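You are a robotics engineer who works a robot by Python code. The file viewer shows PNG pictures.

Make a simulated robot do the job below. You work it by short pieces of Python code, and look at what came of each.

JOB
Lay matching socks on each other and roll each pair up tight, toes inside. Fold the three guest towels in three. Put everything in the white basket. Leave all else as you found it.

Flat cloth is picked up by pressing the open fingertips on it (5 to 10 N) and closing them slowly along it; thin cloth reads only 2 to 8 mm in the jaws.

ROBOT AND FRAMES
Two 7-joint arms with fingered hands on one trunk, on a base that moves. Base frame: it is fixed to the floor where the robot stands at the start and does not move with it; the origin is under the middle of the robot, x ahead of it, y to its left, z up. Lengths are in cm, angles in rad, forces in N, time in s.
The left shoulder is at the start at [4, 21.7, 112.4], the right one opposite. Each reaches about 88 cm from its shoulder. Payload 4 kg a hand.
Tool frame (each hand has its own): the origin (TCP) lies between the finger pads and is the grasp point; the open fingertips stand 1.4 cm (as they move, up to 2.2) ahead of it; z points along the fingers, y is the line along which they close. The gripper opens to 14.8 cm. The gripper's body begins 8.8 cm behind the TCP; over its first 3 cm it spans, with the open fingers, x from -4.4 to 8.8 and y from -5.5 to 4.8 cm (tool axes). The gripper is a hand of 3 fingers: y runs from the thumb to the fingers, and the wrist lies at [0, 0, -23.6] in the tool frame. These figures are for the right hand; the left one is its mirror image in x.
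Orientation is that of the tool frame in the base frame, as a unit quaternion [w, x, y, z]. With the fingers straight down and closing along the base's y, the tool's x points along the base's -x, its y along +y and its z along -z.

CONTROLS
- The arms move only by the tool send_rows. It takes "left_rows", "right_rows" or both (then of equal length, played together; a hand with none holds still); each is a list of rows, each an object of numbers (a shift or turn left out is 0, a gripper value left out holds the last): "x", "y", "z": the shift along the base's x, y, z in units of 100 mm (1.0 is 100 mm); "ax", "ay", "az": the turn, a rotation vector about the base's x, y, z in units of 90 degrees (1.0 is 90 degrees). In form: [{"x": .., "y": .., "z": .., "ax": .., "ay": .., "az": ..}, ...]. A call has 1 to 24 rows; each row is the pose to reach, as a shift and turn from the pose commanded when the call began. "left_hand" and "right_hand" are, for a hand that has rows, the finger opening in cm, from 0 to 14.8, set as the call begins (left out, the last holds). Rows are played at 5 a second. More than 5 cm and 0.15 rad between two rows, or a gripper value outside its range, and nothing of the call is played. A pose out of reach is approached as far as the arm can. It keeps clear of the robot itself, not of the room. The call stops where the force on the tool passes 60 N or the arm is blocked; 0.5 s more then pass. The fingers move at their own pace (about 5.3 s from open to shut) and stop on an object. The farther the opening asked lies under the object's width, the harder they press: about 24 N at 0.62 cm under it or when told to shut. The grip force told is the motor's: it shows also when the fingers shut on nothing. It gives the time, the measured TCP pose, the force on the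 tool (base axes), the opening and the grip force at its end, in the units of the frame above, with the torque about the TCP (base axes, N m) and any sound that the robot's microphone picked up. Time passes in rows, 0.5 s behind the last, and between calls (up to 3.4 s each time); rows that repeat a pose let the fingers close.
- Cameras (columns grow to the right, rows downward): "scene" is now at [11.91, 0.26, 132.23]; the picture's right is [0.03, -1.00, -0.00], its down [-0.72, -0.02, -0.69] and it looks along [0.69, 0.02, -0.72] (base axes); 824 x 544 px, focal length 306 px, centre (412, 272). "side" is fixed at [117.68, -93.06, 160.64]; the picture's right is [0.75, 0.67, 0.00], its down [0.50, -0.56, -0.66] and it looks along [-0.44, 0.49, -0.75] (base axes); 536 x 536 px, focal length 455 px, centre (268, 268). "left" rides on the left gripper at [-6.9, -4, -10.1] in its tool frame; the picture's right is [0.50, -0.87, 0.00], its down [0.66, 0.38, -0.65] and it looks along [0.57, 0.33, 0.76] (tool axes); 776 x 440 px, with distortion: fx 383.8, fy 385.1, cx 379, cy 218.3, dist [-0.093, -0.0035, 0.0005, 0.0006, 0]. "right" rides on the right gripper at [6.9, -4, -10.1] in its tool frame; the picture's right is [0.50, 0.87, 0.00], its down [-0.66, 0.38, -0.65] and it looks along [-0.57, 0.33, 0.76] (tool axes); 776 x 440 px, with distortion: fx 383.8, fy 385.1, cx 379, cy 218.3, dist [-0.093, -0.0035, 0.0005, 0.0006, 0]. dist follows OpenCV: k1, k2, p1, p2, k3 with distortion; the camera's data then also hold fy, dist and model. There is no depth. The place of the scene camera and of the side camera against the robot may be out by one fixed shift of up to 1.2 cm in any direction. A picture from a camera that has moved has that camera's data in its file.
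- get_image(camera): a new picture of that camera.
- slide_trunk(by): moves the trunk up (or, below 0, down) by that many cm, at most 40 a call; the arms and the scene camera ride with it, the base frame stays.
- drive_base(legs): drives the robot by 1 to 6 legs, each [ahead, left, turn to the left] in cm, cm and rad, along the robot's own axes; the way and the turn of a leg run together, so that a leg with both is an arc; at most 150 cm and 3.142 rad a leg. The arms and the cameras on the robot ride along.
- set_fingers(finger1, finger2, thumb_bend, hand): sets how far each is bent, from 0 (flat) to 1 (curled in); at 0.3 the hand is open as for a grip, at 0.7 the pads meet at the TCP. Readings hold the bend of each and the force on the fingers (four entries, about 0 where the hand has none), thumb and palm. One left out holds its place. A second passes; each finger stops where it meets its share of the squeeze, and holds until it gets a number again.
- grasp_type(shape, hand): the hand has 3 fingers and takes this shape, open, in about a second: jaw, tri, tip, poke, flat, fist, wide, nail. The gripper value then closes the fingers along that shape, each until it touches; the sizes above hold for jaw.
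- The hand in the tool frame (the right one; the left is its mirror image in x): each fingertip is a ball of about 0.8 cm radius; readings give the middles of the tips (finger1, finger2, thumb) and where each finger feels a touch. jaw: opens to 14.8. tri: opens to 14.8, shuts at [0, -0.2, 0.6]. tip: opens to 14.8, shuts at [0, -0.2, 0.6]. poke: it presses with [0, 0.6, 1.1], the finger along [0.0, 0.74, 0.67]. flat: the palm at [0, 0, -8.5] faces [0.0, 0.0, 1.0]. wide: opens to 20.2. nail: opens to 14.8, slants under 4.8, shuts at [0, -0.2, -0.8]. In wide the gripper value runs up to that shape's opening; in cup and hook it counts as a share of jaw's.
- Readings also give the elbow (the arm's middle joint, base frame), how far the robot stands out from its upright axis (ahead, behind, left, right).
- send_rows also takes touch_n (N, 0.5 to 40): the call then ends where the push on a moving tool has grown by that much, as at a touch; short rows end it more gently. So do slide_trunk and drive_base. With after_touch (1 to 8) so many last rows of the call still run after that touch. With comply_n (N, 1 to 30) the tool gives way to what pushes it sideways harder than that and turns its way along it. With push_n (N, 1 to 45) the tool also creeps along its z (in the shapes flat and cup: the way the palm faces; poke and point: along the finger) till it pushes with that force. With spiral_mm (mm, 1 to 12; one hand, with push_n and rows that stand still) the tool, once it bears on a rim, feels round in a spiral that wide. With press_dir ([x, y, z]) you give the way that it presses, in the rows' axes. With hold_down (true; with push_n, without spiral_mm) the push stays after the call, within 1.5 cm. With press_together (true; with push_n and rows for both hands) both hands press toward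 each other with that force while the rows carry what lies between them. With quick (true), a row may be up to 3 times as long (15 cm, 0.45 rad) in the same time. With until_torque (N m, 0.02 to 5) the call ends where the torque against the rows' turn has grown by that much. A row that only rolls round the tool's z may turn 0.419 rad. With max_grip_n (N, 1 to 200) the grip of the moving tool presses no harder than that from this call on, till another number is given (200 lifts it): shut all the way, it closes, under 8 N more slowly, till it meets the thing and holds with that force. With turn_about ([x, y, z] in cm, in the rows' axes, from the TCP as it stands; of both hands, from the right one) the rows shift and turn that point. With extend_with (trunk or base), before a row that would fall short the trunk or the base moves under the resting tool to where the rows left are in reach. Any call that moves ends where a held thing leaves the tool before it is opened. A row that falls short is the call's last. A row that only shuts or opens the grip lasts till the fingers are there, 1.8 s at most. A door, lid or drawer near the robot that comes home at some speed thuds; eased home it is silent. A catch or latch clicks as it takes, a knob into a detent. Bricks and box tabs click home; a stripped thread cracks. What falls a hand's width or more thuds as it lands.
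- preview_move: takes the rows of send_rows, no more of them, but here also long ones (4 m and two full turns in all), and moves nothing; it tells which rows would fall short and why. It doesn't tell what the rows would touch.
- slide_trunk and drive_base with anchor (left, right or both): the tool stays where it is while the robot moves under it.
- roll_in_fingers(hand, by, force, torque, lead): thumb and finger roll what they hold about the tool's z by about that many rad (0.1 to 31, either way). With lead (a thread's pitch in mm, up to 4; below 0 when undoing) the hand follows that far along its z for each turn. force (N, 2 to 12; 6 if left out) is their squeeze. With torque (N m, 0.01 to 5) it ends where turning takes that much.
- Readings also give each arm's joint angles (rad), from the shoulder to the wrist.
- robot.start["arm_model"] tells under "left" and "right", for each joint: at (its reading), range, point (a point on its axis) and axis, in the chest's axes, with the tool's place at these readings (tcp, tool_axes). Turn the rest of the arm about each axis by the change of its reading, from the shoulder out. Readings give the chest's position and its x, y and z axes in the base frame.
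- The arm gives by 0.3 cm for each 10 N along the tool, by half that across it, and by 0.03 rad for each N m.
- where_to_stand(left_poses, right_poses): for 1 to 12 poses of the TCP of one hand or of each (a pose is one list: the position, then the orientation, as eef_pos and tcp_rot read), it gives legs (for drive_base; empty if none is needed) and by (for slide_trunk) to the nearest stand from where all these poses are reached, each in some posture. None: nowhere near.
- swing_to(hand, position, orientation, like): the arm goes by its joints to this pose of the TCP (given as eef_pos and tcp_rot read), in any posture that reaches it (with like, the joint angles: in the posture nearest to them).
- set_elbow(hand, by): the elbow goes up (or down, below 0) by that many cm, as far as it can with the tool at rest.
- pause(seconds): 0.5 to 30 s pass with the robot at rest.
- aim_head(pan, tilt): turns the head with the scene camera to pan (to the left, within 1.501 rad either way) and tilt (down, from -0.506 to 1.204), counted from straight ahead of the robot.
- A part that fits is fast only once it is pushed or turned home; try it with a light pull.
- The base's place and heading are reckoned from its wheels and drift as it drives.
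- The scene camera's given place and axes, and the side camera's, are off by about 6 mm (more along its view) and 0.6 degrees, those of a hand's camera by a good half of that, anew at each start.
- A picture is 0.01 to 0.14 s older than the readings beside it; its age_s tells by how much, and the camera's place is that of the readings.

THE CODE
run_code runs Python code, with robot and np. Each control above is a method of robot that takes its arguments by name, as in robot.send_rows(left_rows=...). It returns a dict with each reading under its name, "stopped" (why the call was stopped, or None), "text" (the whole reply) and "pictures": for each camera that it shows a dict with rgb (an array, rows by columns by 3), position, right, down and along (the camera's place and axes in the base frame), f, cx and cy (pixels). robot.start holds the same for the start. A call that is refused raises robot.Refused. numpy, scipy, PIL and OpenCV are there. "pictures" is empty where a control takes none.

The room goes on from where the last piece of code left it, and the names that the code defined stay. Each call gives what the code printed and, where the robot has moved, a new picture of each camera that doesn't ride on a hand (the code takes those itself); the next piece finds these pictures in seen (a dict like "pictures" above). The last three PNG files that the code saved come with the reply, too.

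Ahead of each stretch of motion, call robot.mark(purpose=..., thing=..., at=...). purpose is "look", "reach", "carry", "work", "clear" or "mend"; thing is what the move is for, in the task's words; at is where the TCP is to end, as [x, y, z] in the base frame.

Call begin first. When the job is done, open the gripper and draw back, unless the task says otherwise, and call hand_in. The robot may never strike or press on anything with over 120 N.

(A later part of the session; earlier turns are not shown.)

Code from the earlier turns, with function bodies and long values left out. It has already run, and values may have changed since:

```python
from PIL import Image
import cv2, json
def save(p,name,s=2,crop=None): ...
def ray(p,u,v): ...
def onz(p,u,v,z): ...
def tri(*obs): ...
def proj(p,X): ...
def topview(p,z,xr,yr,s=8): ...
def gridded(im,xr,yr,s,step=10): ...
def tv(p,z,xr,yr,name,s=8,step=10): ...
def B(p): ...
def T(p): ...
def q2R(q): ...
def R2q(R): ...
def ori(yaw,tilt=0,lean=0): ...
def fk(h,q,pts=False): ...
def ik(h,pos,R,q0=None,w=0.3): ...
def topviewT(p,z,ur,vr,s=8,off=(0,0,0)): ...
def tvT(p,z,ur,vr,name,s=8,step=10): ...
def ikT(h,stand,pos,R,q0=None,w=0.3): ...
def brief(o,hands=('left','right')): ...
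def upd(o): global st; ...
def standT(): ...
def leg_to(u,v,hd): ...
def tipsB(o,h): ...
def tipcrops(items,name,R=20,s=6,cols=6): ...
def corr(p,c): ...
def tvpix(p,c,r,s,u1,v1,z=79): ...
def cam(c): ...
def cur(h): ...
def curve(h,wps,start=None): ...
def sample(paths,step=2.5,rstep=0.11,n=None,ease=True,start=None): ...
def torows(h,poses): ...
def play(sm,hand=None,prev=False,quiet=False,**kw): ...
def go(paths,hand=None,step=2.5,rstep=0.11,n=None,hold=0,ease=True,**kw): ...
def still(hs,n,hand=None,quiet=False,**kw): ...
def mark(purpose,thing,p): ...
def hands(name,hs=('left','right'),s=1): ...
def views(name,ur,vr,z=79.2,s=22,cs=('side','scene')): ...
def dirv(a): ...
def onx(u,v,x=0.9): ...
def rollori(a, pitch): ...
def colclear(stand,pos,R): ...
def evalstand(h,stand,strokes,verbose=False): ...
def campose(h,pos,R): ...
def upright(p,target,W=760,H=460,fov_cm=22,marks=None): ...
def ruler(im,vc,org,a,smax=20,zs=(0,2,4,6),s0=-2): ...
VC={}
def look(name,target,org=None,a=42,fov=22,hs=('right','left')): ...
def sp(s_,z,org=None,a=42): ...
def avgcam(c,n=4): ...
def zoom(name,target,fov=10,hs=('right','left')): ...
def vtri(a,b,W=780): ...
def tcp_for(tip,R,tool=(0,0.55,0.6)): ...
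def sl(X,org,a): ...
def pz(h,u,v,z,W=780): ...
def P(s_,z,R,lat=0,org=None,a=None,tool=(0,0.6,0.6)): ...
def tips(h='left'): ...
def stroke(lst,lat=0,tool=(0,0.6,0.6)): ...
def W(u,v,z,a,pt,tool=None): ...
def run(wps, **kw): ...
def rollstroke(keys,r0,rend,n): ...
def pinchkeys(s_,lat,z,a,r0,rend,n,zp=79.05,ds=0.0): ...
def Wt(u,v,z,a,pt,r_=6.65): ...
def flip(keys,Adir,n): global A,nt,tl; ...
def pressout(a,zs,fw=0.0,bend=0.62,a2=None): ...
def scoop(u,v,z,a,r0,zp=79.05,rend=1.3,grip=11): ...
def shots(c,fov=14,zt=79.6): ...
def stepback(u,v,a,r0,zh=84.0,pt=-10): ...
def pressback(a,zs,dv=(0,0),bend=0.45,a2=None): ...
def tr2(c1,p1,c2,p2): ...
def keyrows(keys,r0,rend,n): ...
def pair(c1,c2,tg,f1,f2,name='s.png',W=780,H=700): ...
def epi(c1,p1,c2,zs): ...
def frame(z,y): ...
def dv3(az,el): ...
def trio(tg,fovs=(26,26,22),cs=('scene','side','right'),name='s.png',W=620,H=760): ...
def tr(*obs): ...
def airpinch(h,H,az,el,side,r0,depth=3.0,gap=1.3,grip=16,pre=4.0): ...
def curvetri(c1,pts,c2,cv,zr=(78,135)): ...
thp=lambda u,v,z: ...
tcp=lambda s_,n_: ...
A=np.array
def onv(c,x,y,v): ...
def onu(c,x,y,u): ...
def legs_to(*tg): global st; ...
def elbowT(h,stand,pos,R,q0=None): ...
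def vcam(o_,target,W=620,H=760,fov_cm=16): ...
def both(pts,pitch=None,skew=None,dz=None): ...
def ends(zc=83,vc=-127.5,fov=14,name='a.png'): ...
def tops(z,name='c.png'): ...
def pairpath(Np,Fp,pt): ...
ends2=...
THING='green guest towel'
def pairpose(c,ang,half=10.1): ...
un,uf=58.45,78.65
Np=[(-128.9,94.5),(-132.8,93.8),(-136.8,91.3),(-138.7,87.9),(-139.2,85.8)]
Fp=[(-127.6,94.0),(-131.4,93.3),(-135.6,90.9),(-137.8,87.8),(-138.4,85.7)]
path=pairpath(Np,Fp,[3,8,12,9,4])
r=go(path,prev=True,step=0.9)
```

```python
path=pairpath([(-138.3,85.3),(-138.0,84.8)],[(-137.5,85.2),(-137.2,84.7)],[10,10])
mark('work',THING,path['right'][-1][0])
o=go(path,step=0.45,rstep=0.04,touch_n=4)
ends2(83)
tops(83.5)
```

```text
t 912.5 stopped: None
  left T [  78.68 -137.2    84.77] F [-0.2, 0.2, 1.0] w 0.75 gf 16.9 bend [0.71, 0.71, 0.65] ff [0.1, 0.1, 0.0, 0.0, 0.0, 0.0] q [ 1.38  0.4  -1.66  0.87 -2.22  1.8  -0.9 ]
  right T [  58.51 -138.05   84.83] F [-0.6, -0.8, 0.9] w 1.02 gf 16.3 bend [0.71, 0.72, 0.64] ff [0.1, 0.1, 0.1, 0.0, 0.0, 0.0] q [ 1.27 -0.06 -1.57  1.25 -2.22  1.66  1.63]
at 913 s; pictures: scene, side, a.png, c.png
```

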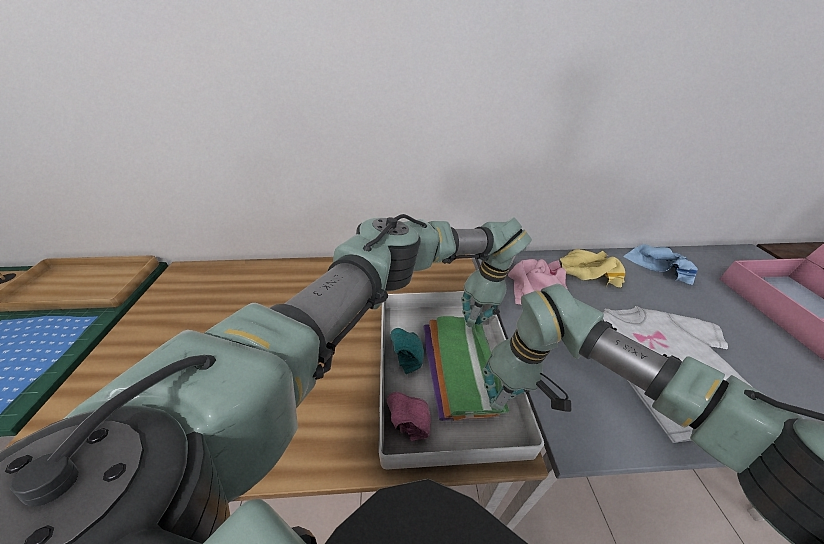

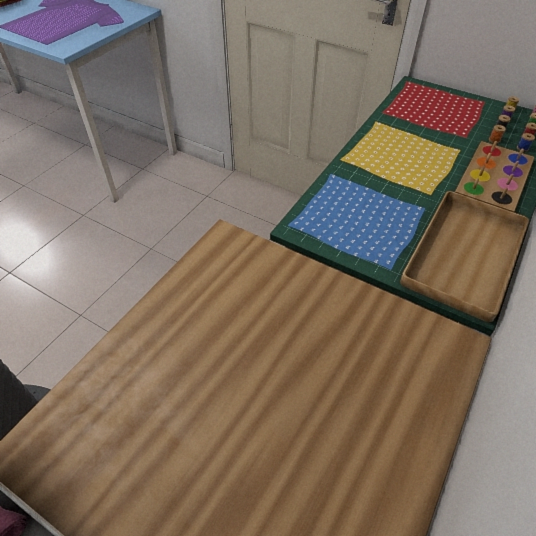

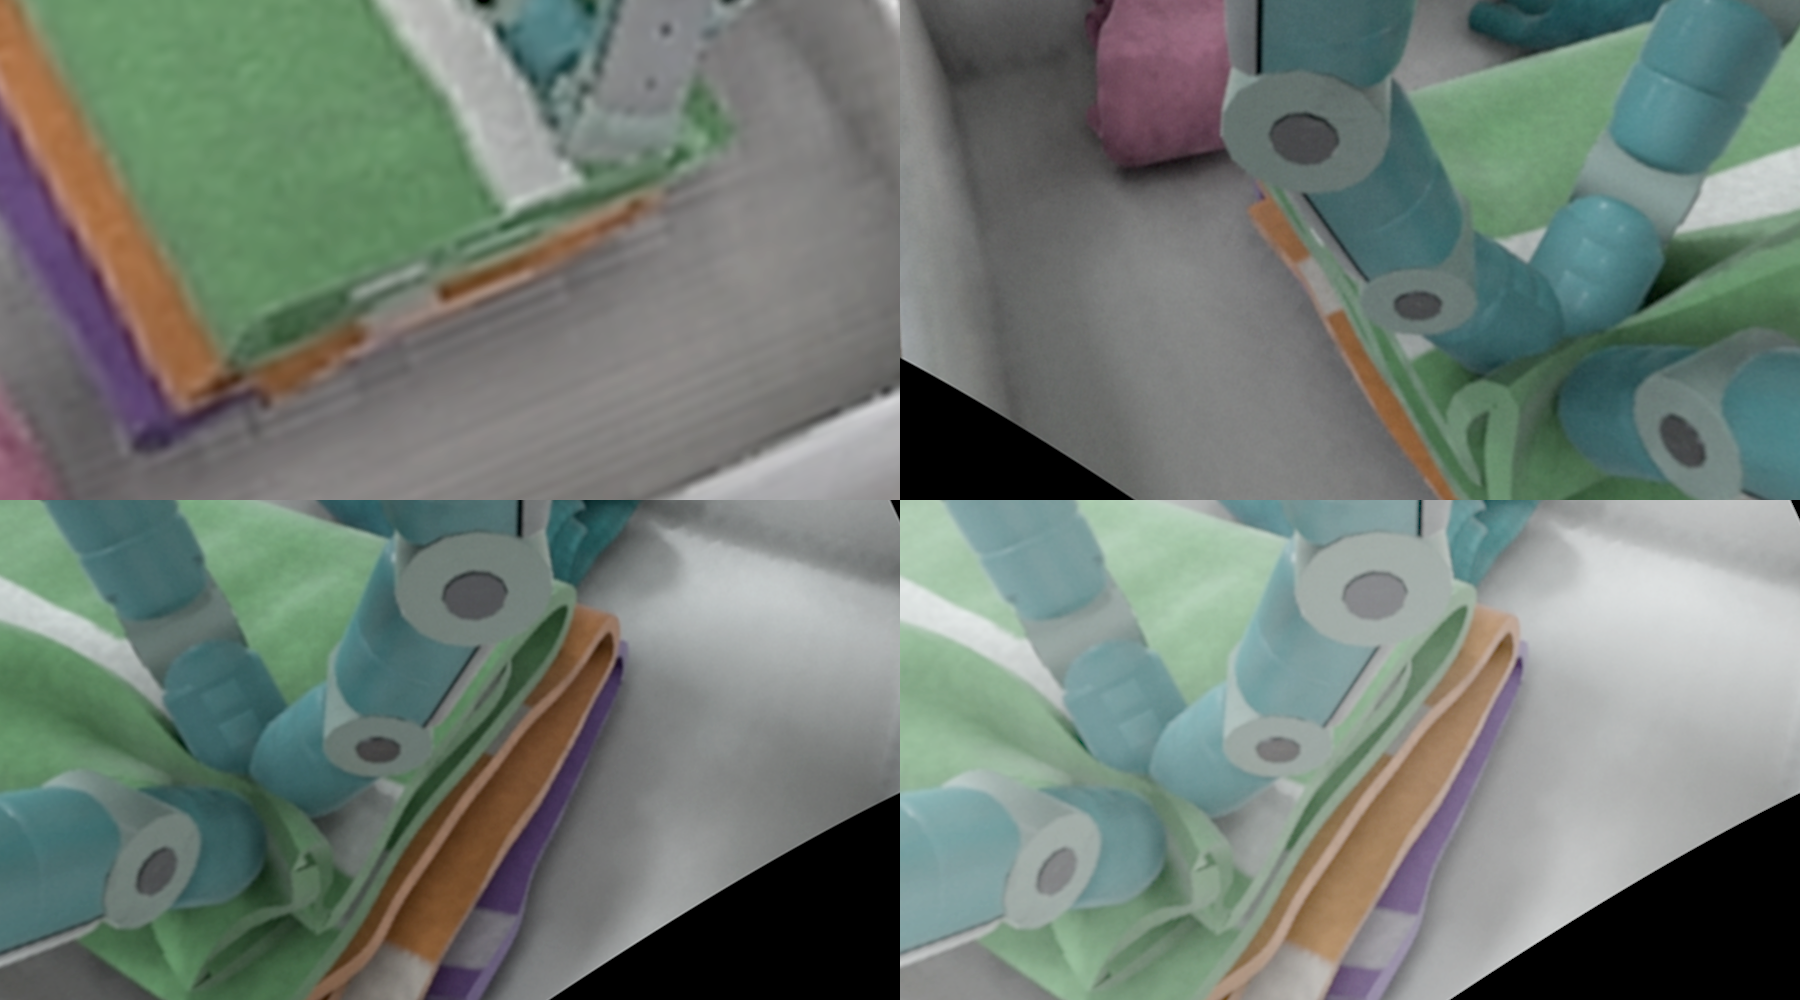

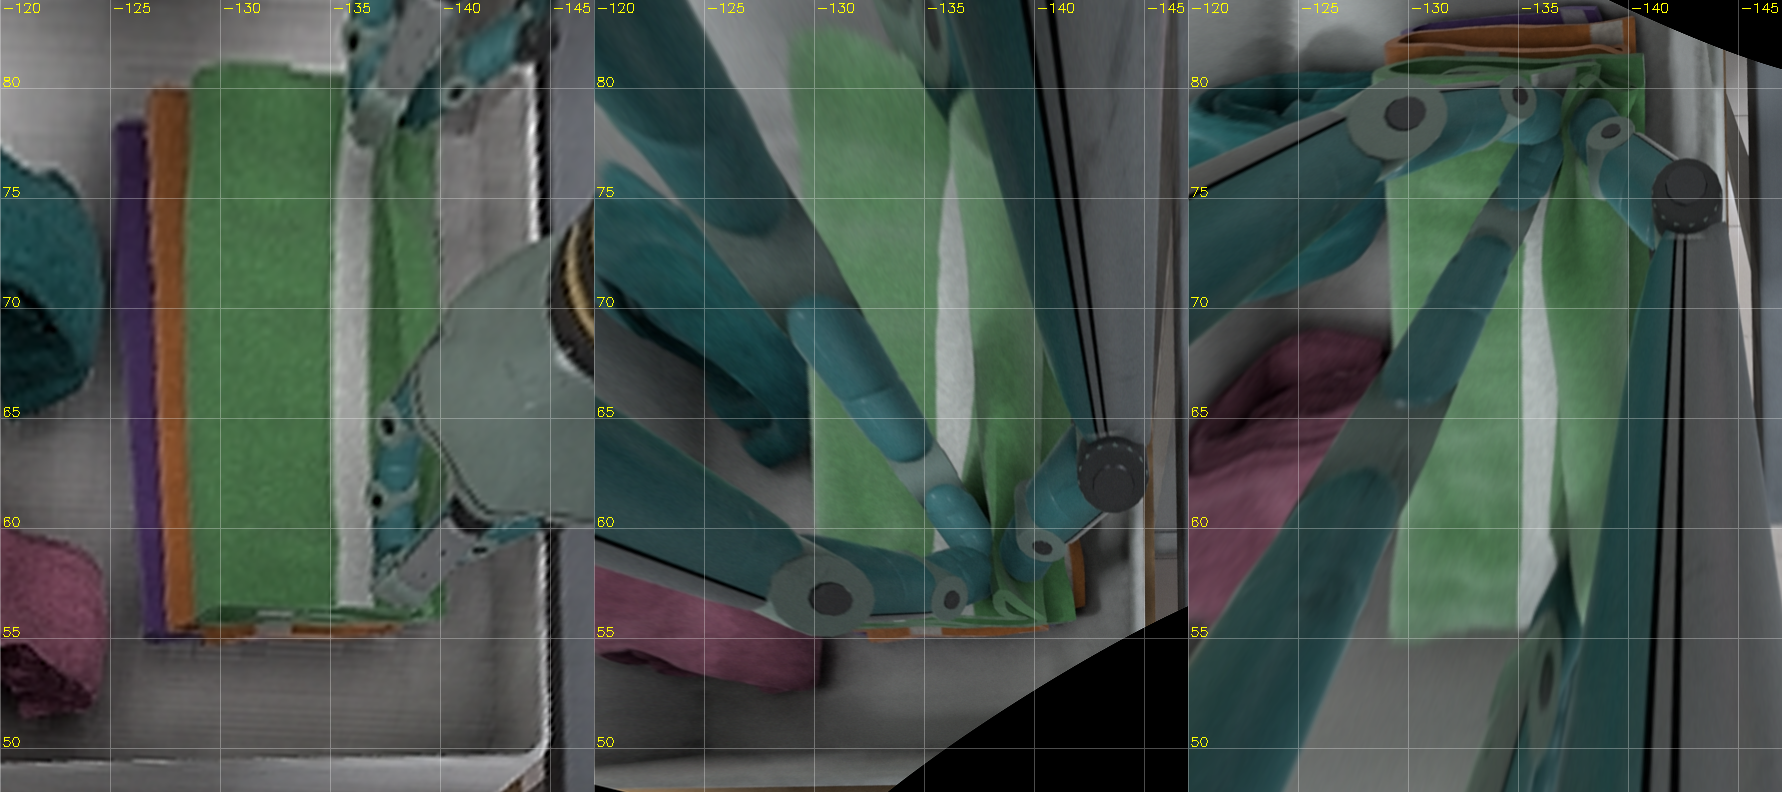

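```python
dv=[-0.4,-0.8,-1.1,-1.2,-1.2,-1.1,-0.8,-0.2,0.6,1.5,2.3,2.8]
dz=[0.1,0.25,0.45,0.7,1.1,1.8,2.9,4.3,5.9,7.4,8.6,9.2]
pt=[9,7.5,6,5,4,4,3.5,3,2,1,0.5,0]
pl=cur('left')[0];pr=cur('right')[0]
sm={'left':[(pl+A([0,a,b]),rollori(273,c)) for a,b,c in zip(dv,dz,pt)],'right':[(pr+A([0,a,b]),rollori(273,c)) for a,b,c in zip(dv,dz,pt)]}
mark('clear',THING,sm['right'][-1][0])
o=play(sm,hand={'left':3.0,'right':3.0})
ends2(82)
tops(83.3)
```

```text
t 915.5 stopped: None
  left T [  78.63 -134.39   93.91] F [-0.9, 0.5, 0.0] w 2.89 gf 0.1 bend [0.62, 0.62, 0.62] ff [0.1, 0.0, 0.1, 0.1, 0.0, 0.0] q [ 1.48  0.66 -1.55  1.28 -2.22  1.84 -0.79]
  right T [  58.5  -135.23   93.99] F [-0.9, -0.4, -0.2] w 2.92 gf 0.0 bend [0.62, 0.62, 0.62] ff [0.0, 0.0, 0.1, 0.0, 0.0, 0.1] q [ 1.48 -0.16 -1.59  1.36 -2.26  1.87  1.75]
at 915 s; pictures: scene, side, a.png, c.png
```

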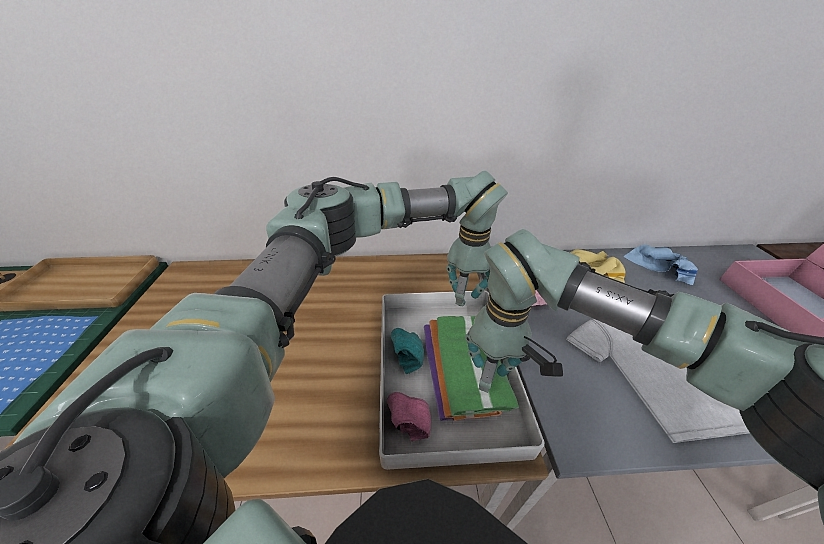

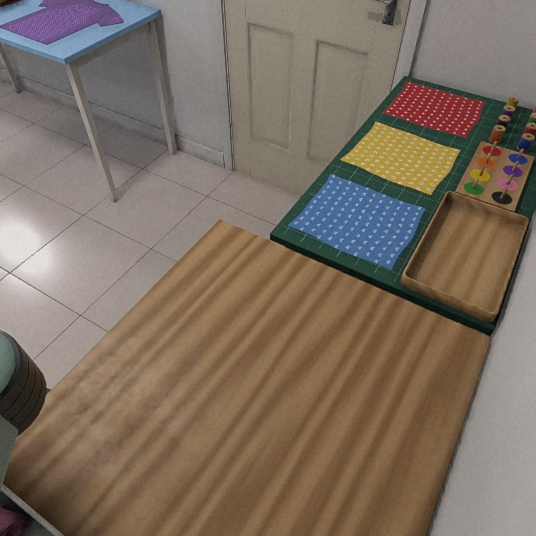

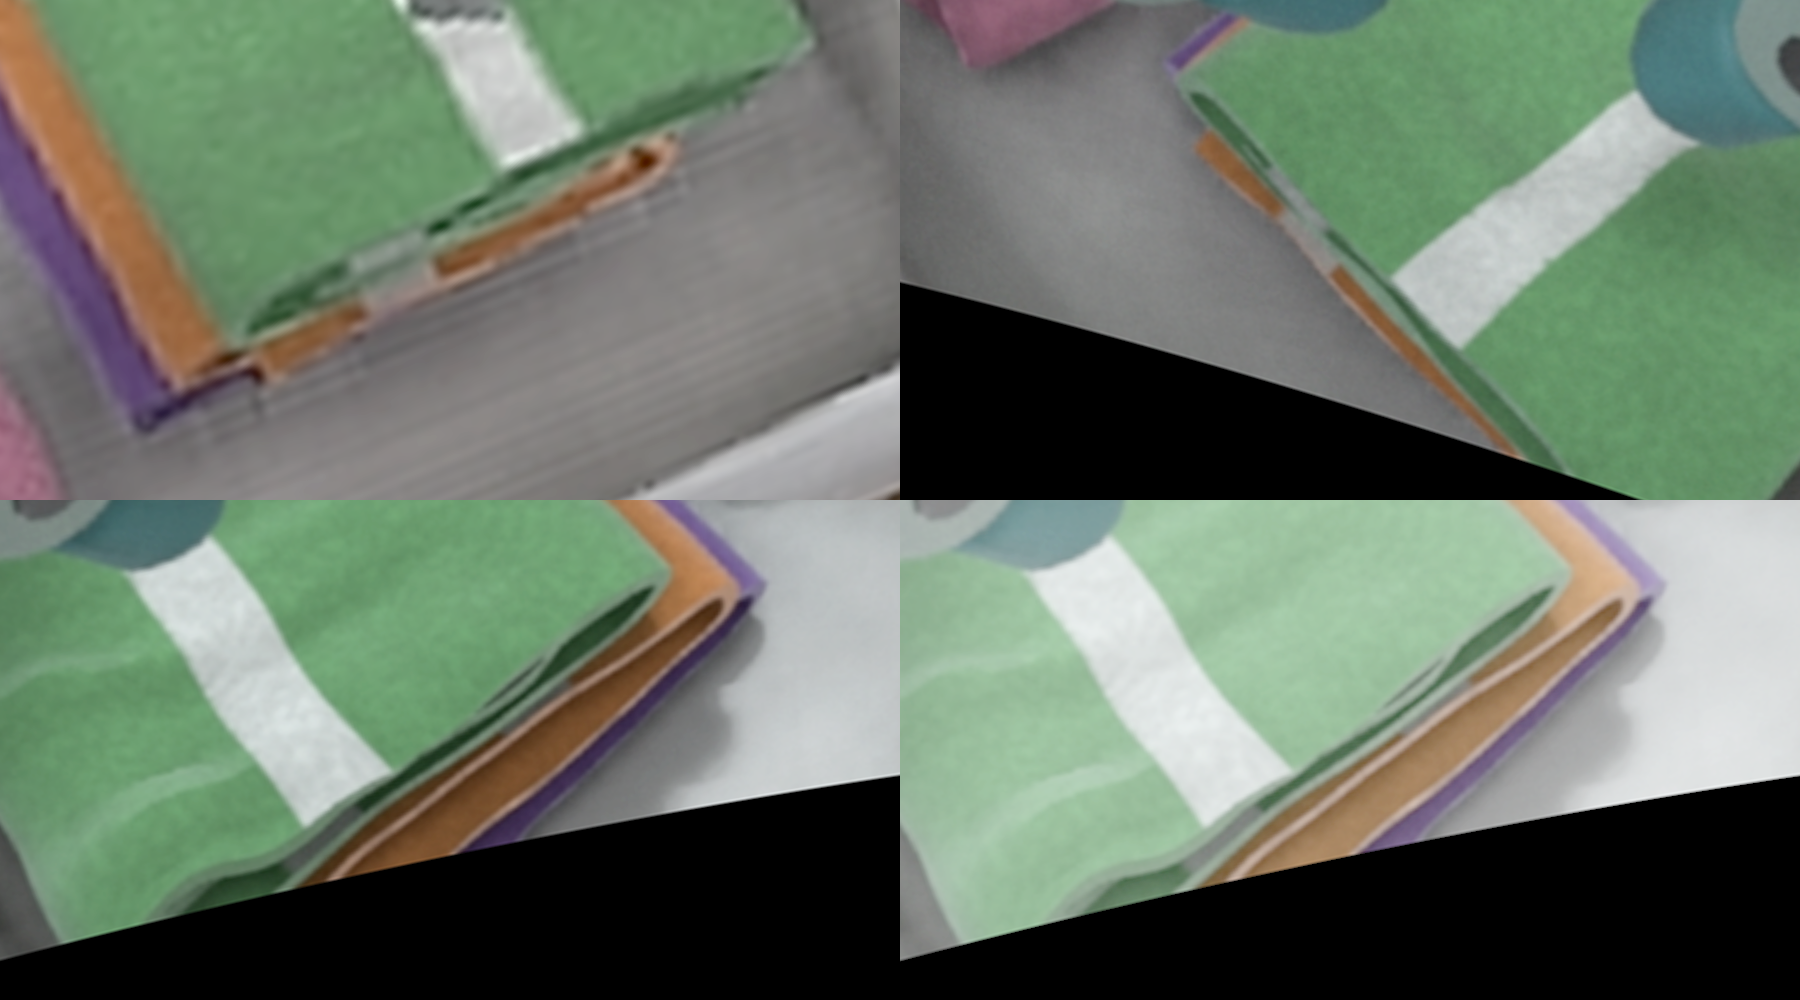

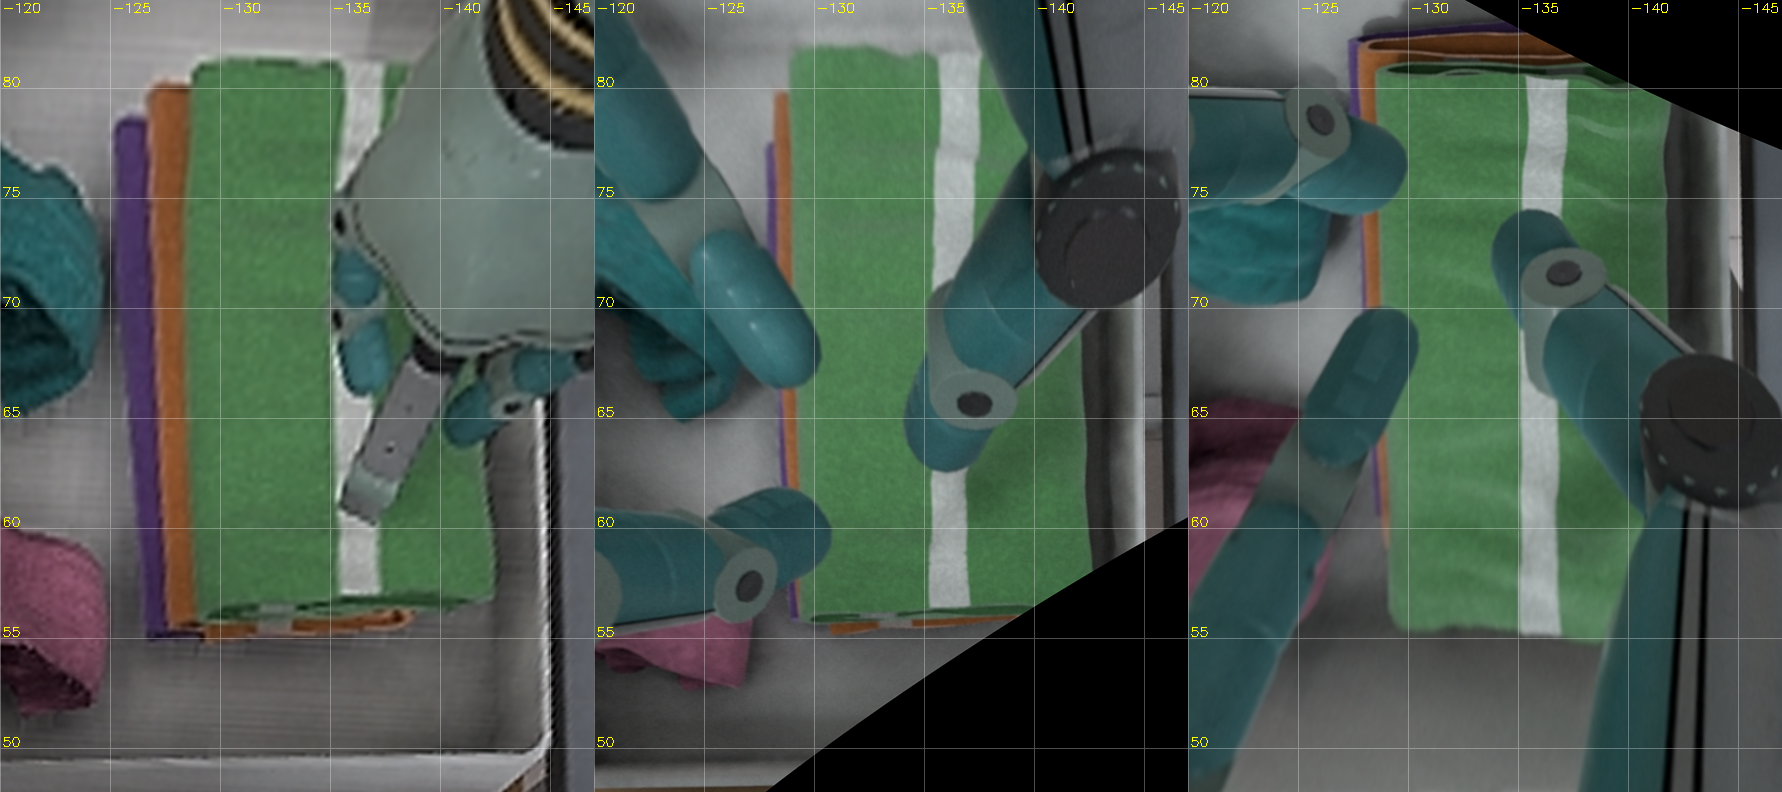

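```python
path={'left':[(A([76,-129,100]),ori(90,3,180)),(A([68,-112,106]),ori(80,8,180)),(A([63,-101,107]),ori(70,10,170))],
      'right':[(A([56,-139,100]),ori(93,2,230)),(A([47,-152,106]),ori(90,6,230)),(A([41,-160,107]),ori(85,8,200))]}
r=go(path,prev=True,step=2.6)
if 'every row is in reach' in r['text']:
    mark('clear',THING,path['right'][-1][0])
    go(path,step=2.6,hand={'left':10,'right':10})
    a,VC['scene']=upright(avgcam('scene',10),(67,-130,81),W=1100,H=950,fov_cm=46)
    Image.fromarray(a).save('a.png')
    Image.fromarray(tvT(avgcam('scene',10),83.3,(44,90),(-148,-112),None,22,2)).save('c.png')
    save(avgcam('scene',6),'b.png',2)
```

```text
18 rows; every row is in reach
left fingertips at the last pose, as now bent (base frame): [[82.6, -87.0, 106.8], [78.7, -86.3, 106.1], [80.0, -90.1, 106.4]]
right fingertips at the last pose, as now bent (base frame): [[67.3, -148.9, 106.3], [71.4, -148.6, 106.8], [69.7, -152.1, 106.3]]
t 919.7 stopped: None
  left T [  62.98 -100.99  107.03] F [0.1, 0.3, 0.5] w 9.76 gf 0.0 bend [0.43, 0.43, 0.44] ff [0.0, 0.0, 0.0, 0.0, 0.0, 0.0] q [ 1.9   1.74 -1.48  2.44 -2.28  2.29 -1.36]
  right T [  41.01 -160.06  107.03] F [-0.9, 0.4, -0.4] w 9.86 gf 0.1 bend [0.43, 0.43, 0.44] ff [0.0, 0.1, 0.0, 0.0, 0.0, 0.0] q [ 1.66  0.7  -1.41  1.95 -2.1   1.98  1.57]
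at 920 s; pictures: scene, side, a.png, c.png, b.png
```

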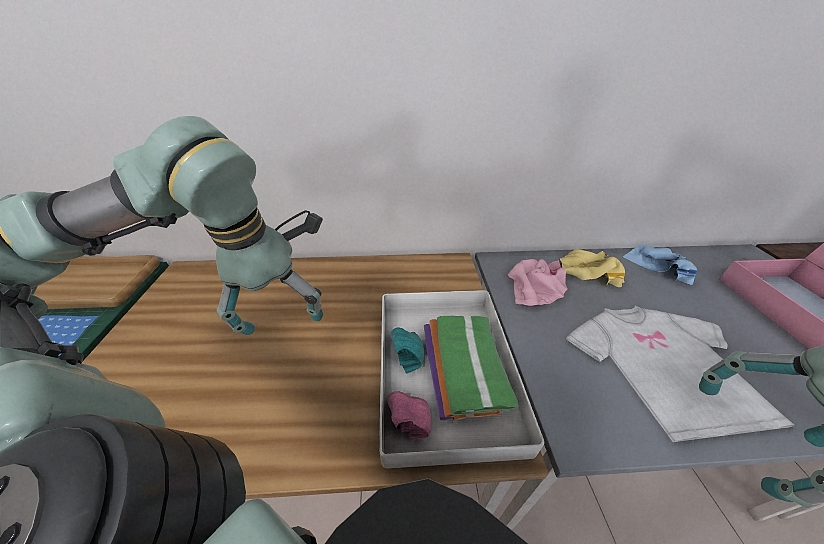

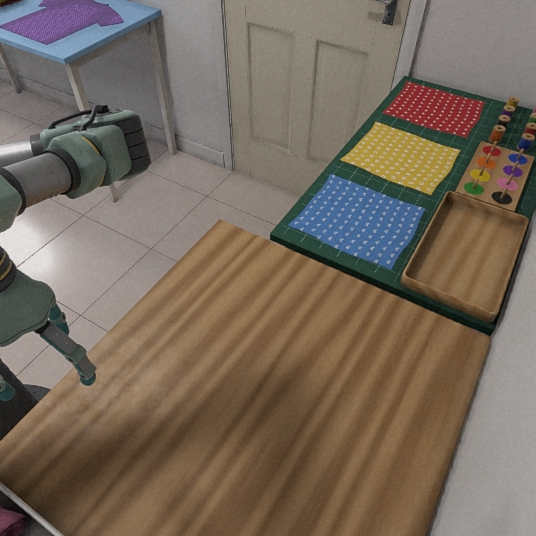

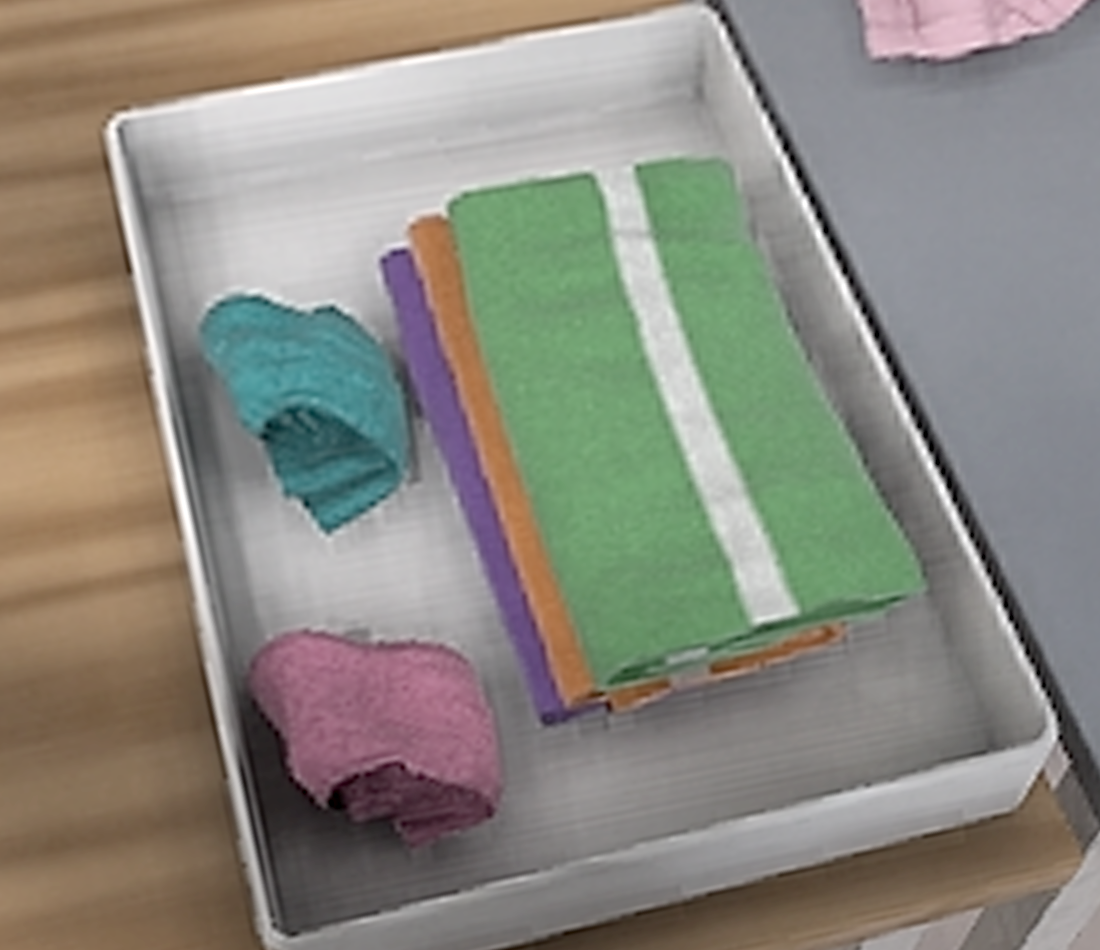

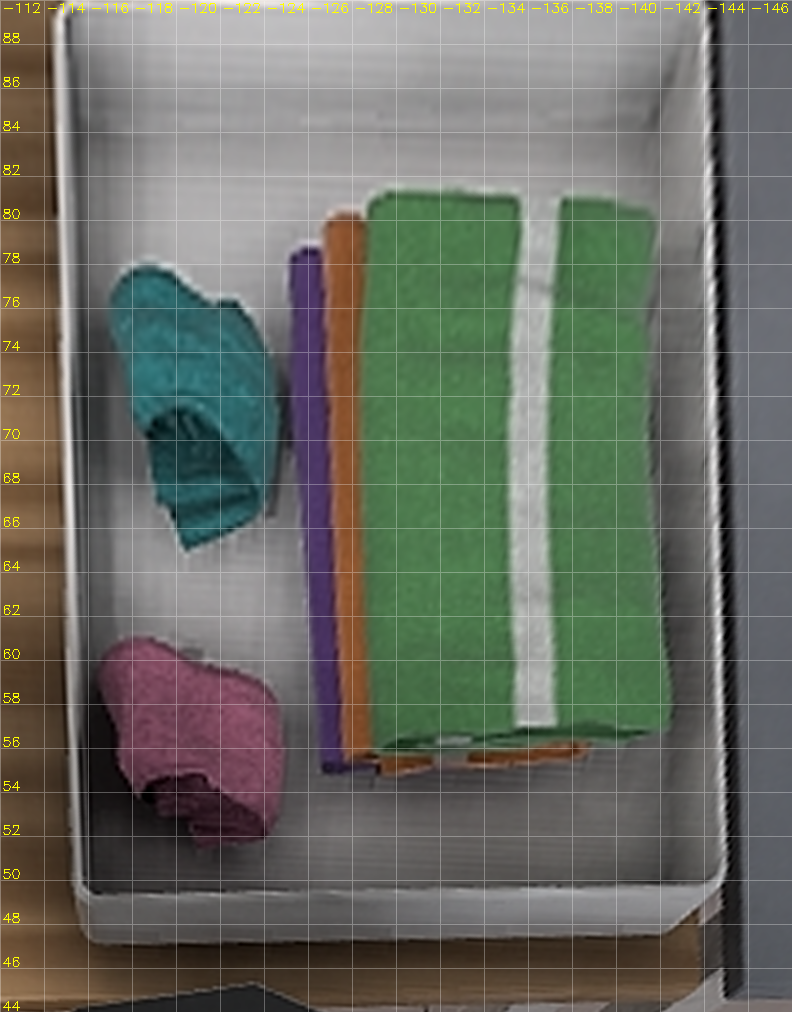

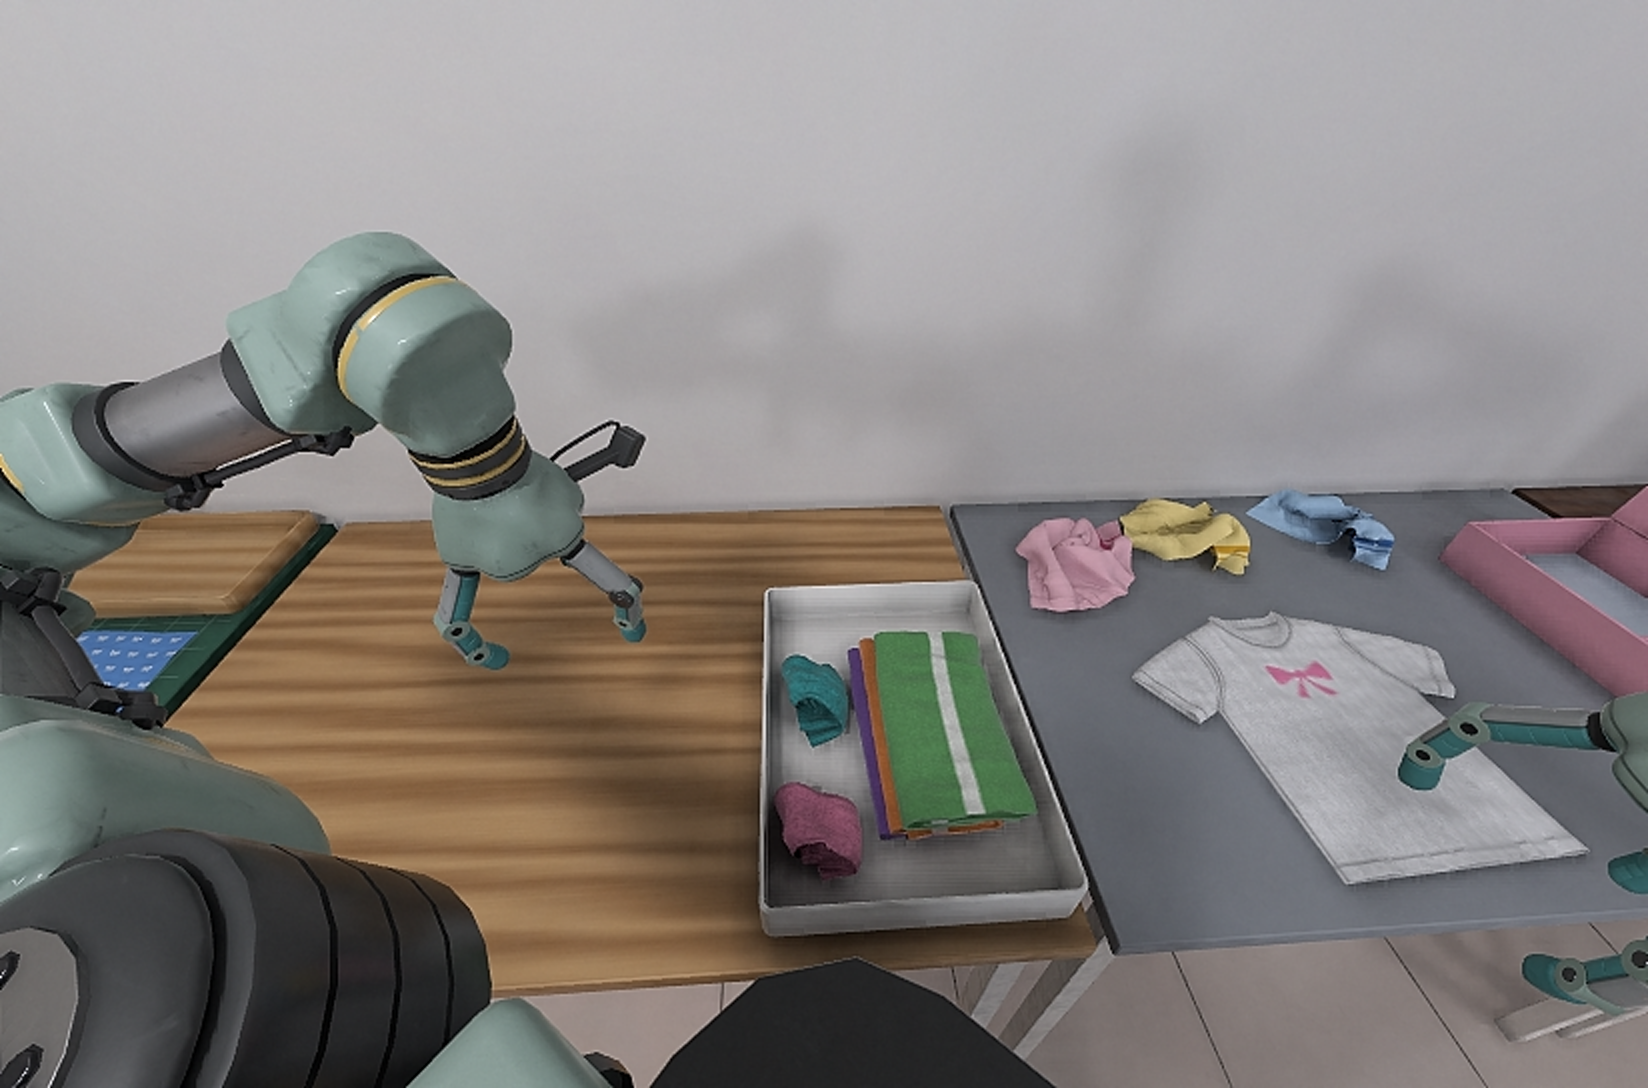

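```python
p0=robot.start['pictures']
im=np.hstack([cv2.resize(np.ascontiguousarray(x),None,fx=1.7,fy=1.7,interpolation=cv2.INTER_CUBIC) for x in (p0['side']['rgb'],avgcam('side',4)['rgb'])])
Image.fromarray(im).save('a.png')
save(p0['scene'],'b.png',2)
```

```text
at 920 s; pictures: a.png, b.png
```

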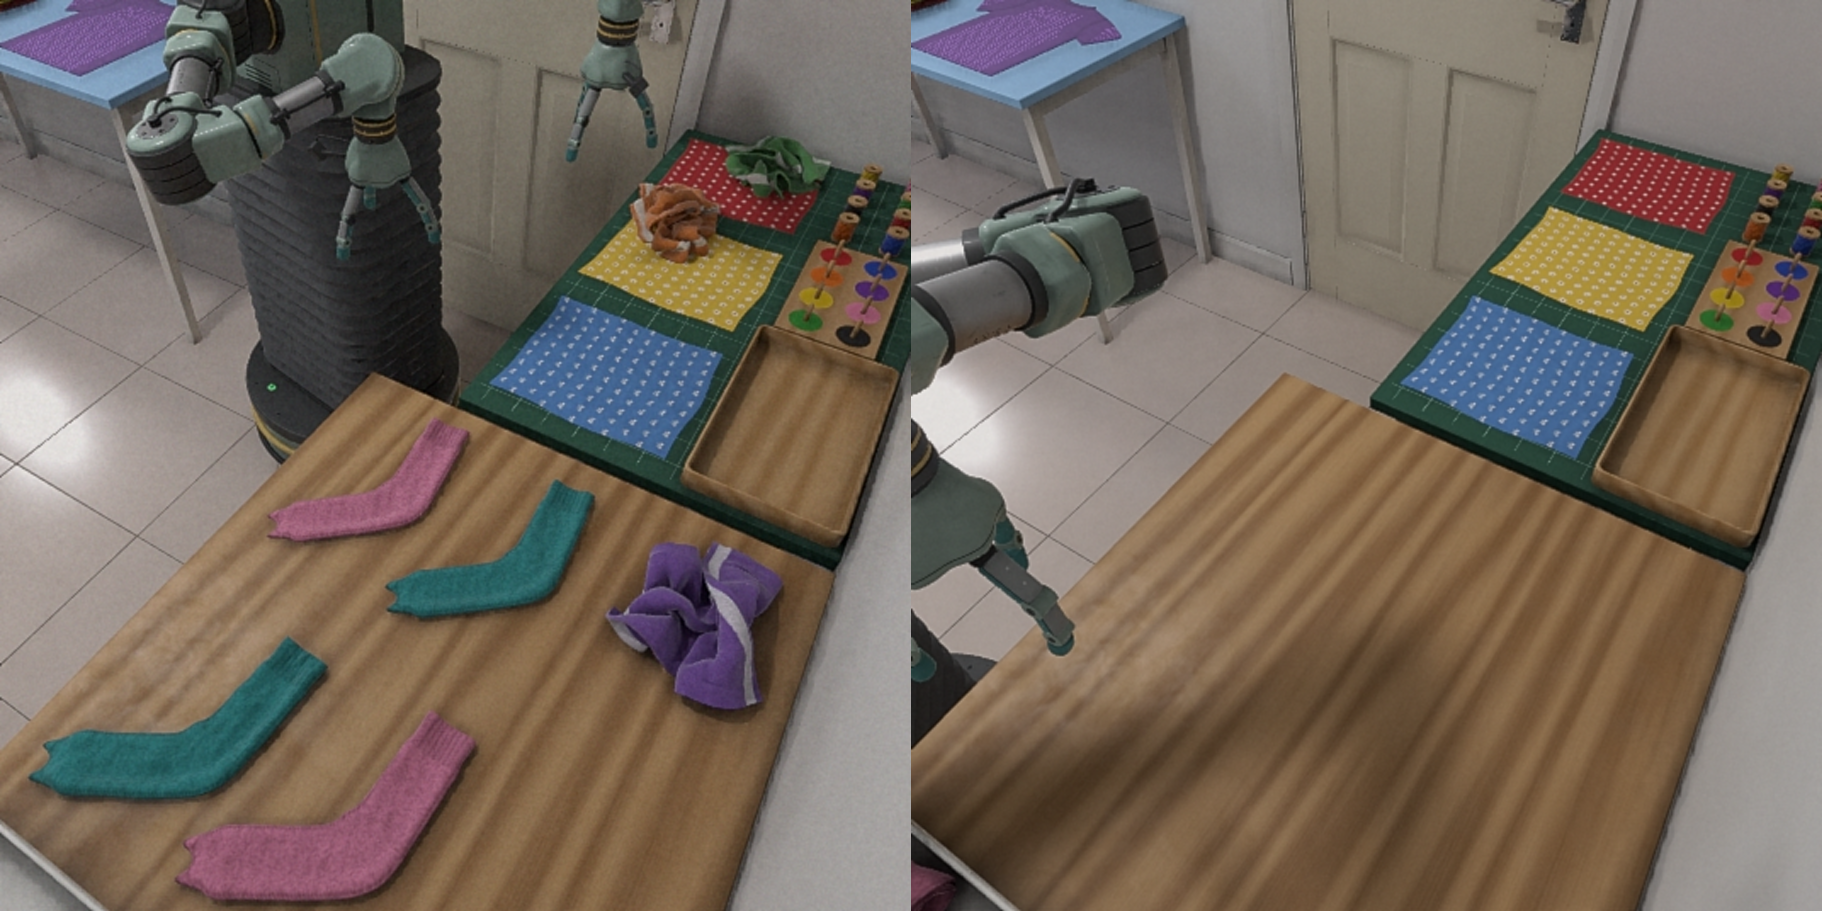

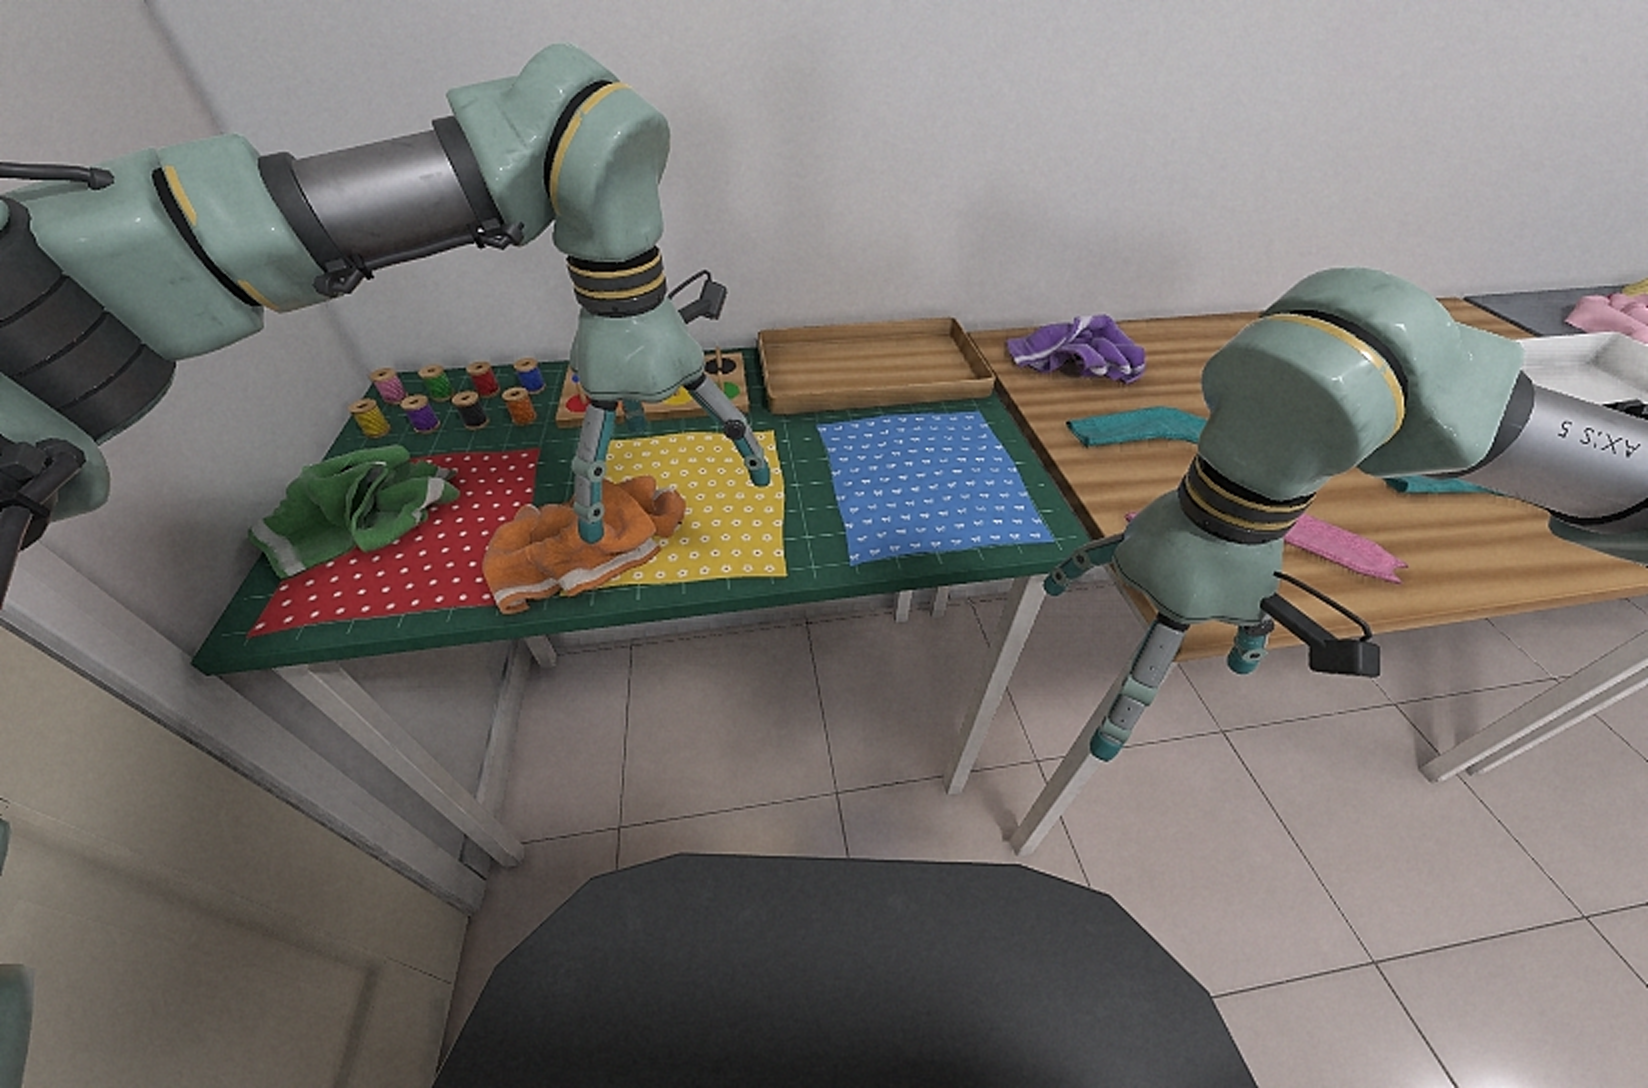

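Request:
hand_in()

```text
Handed in.
```

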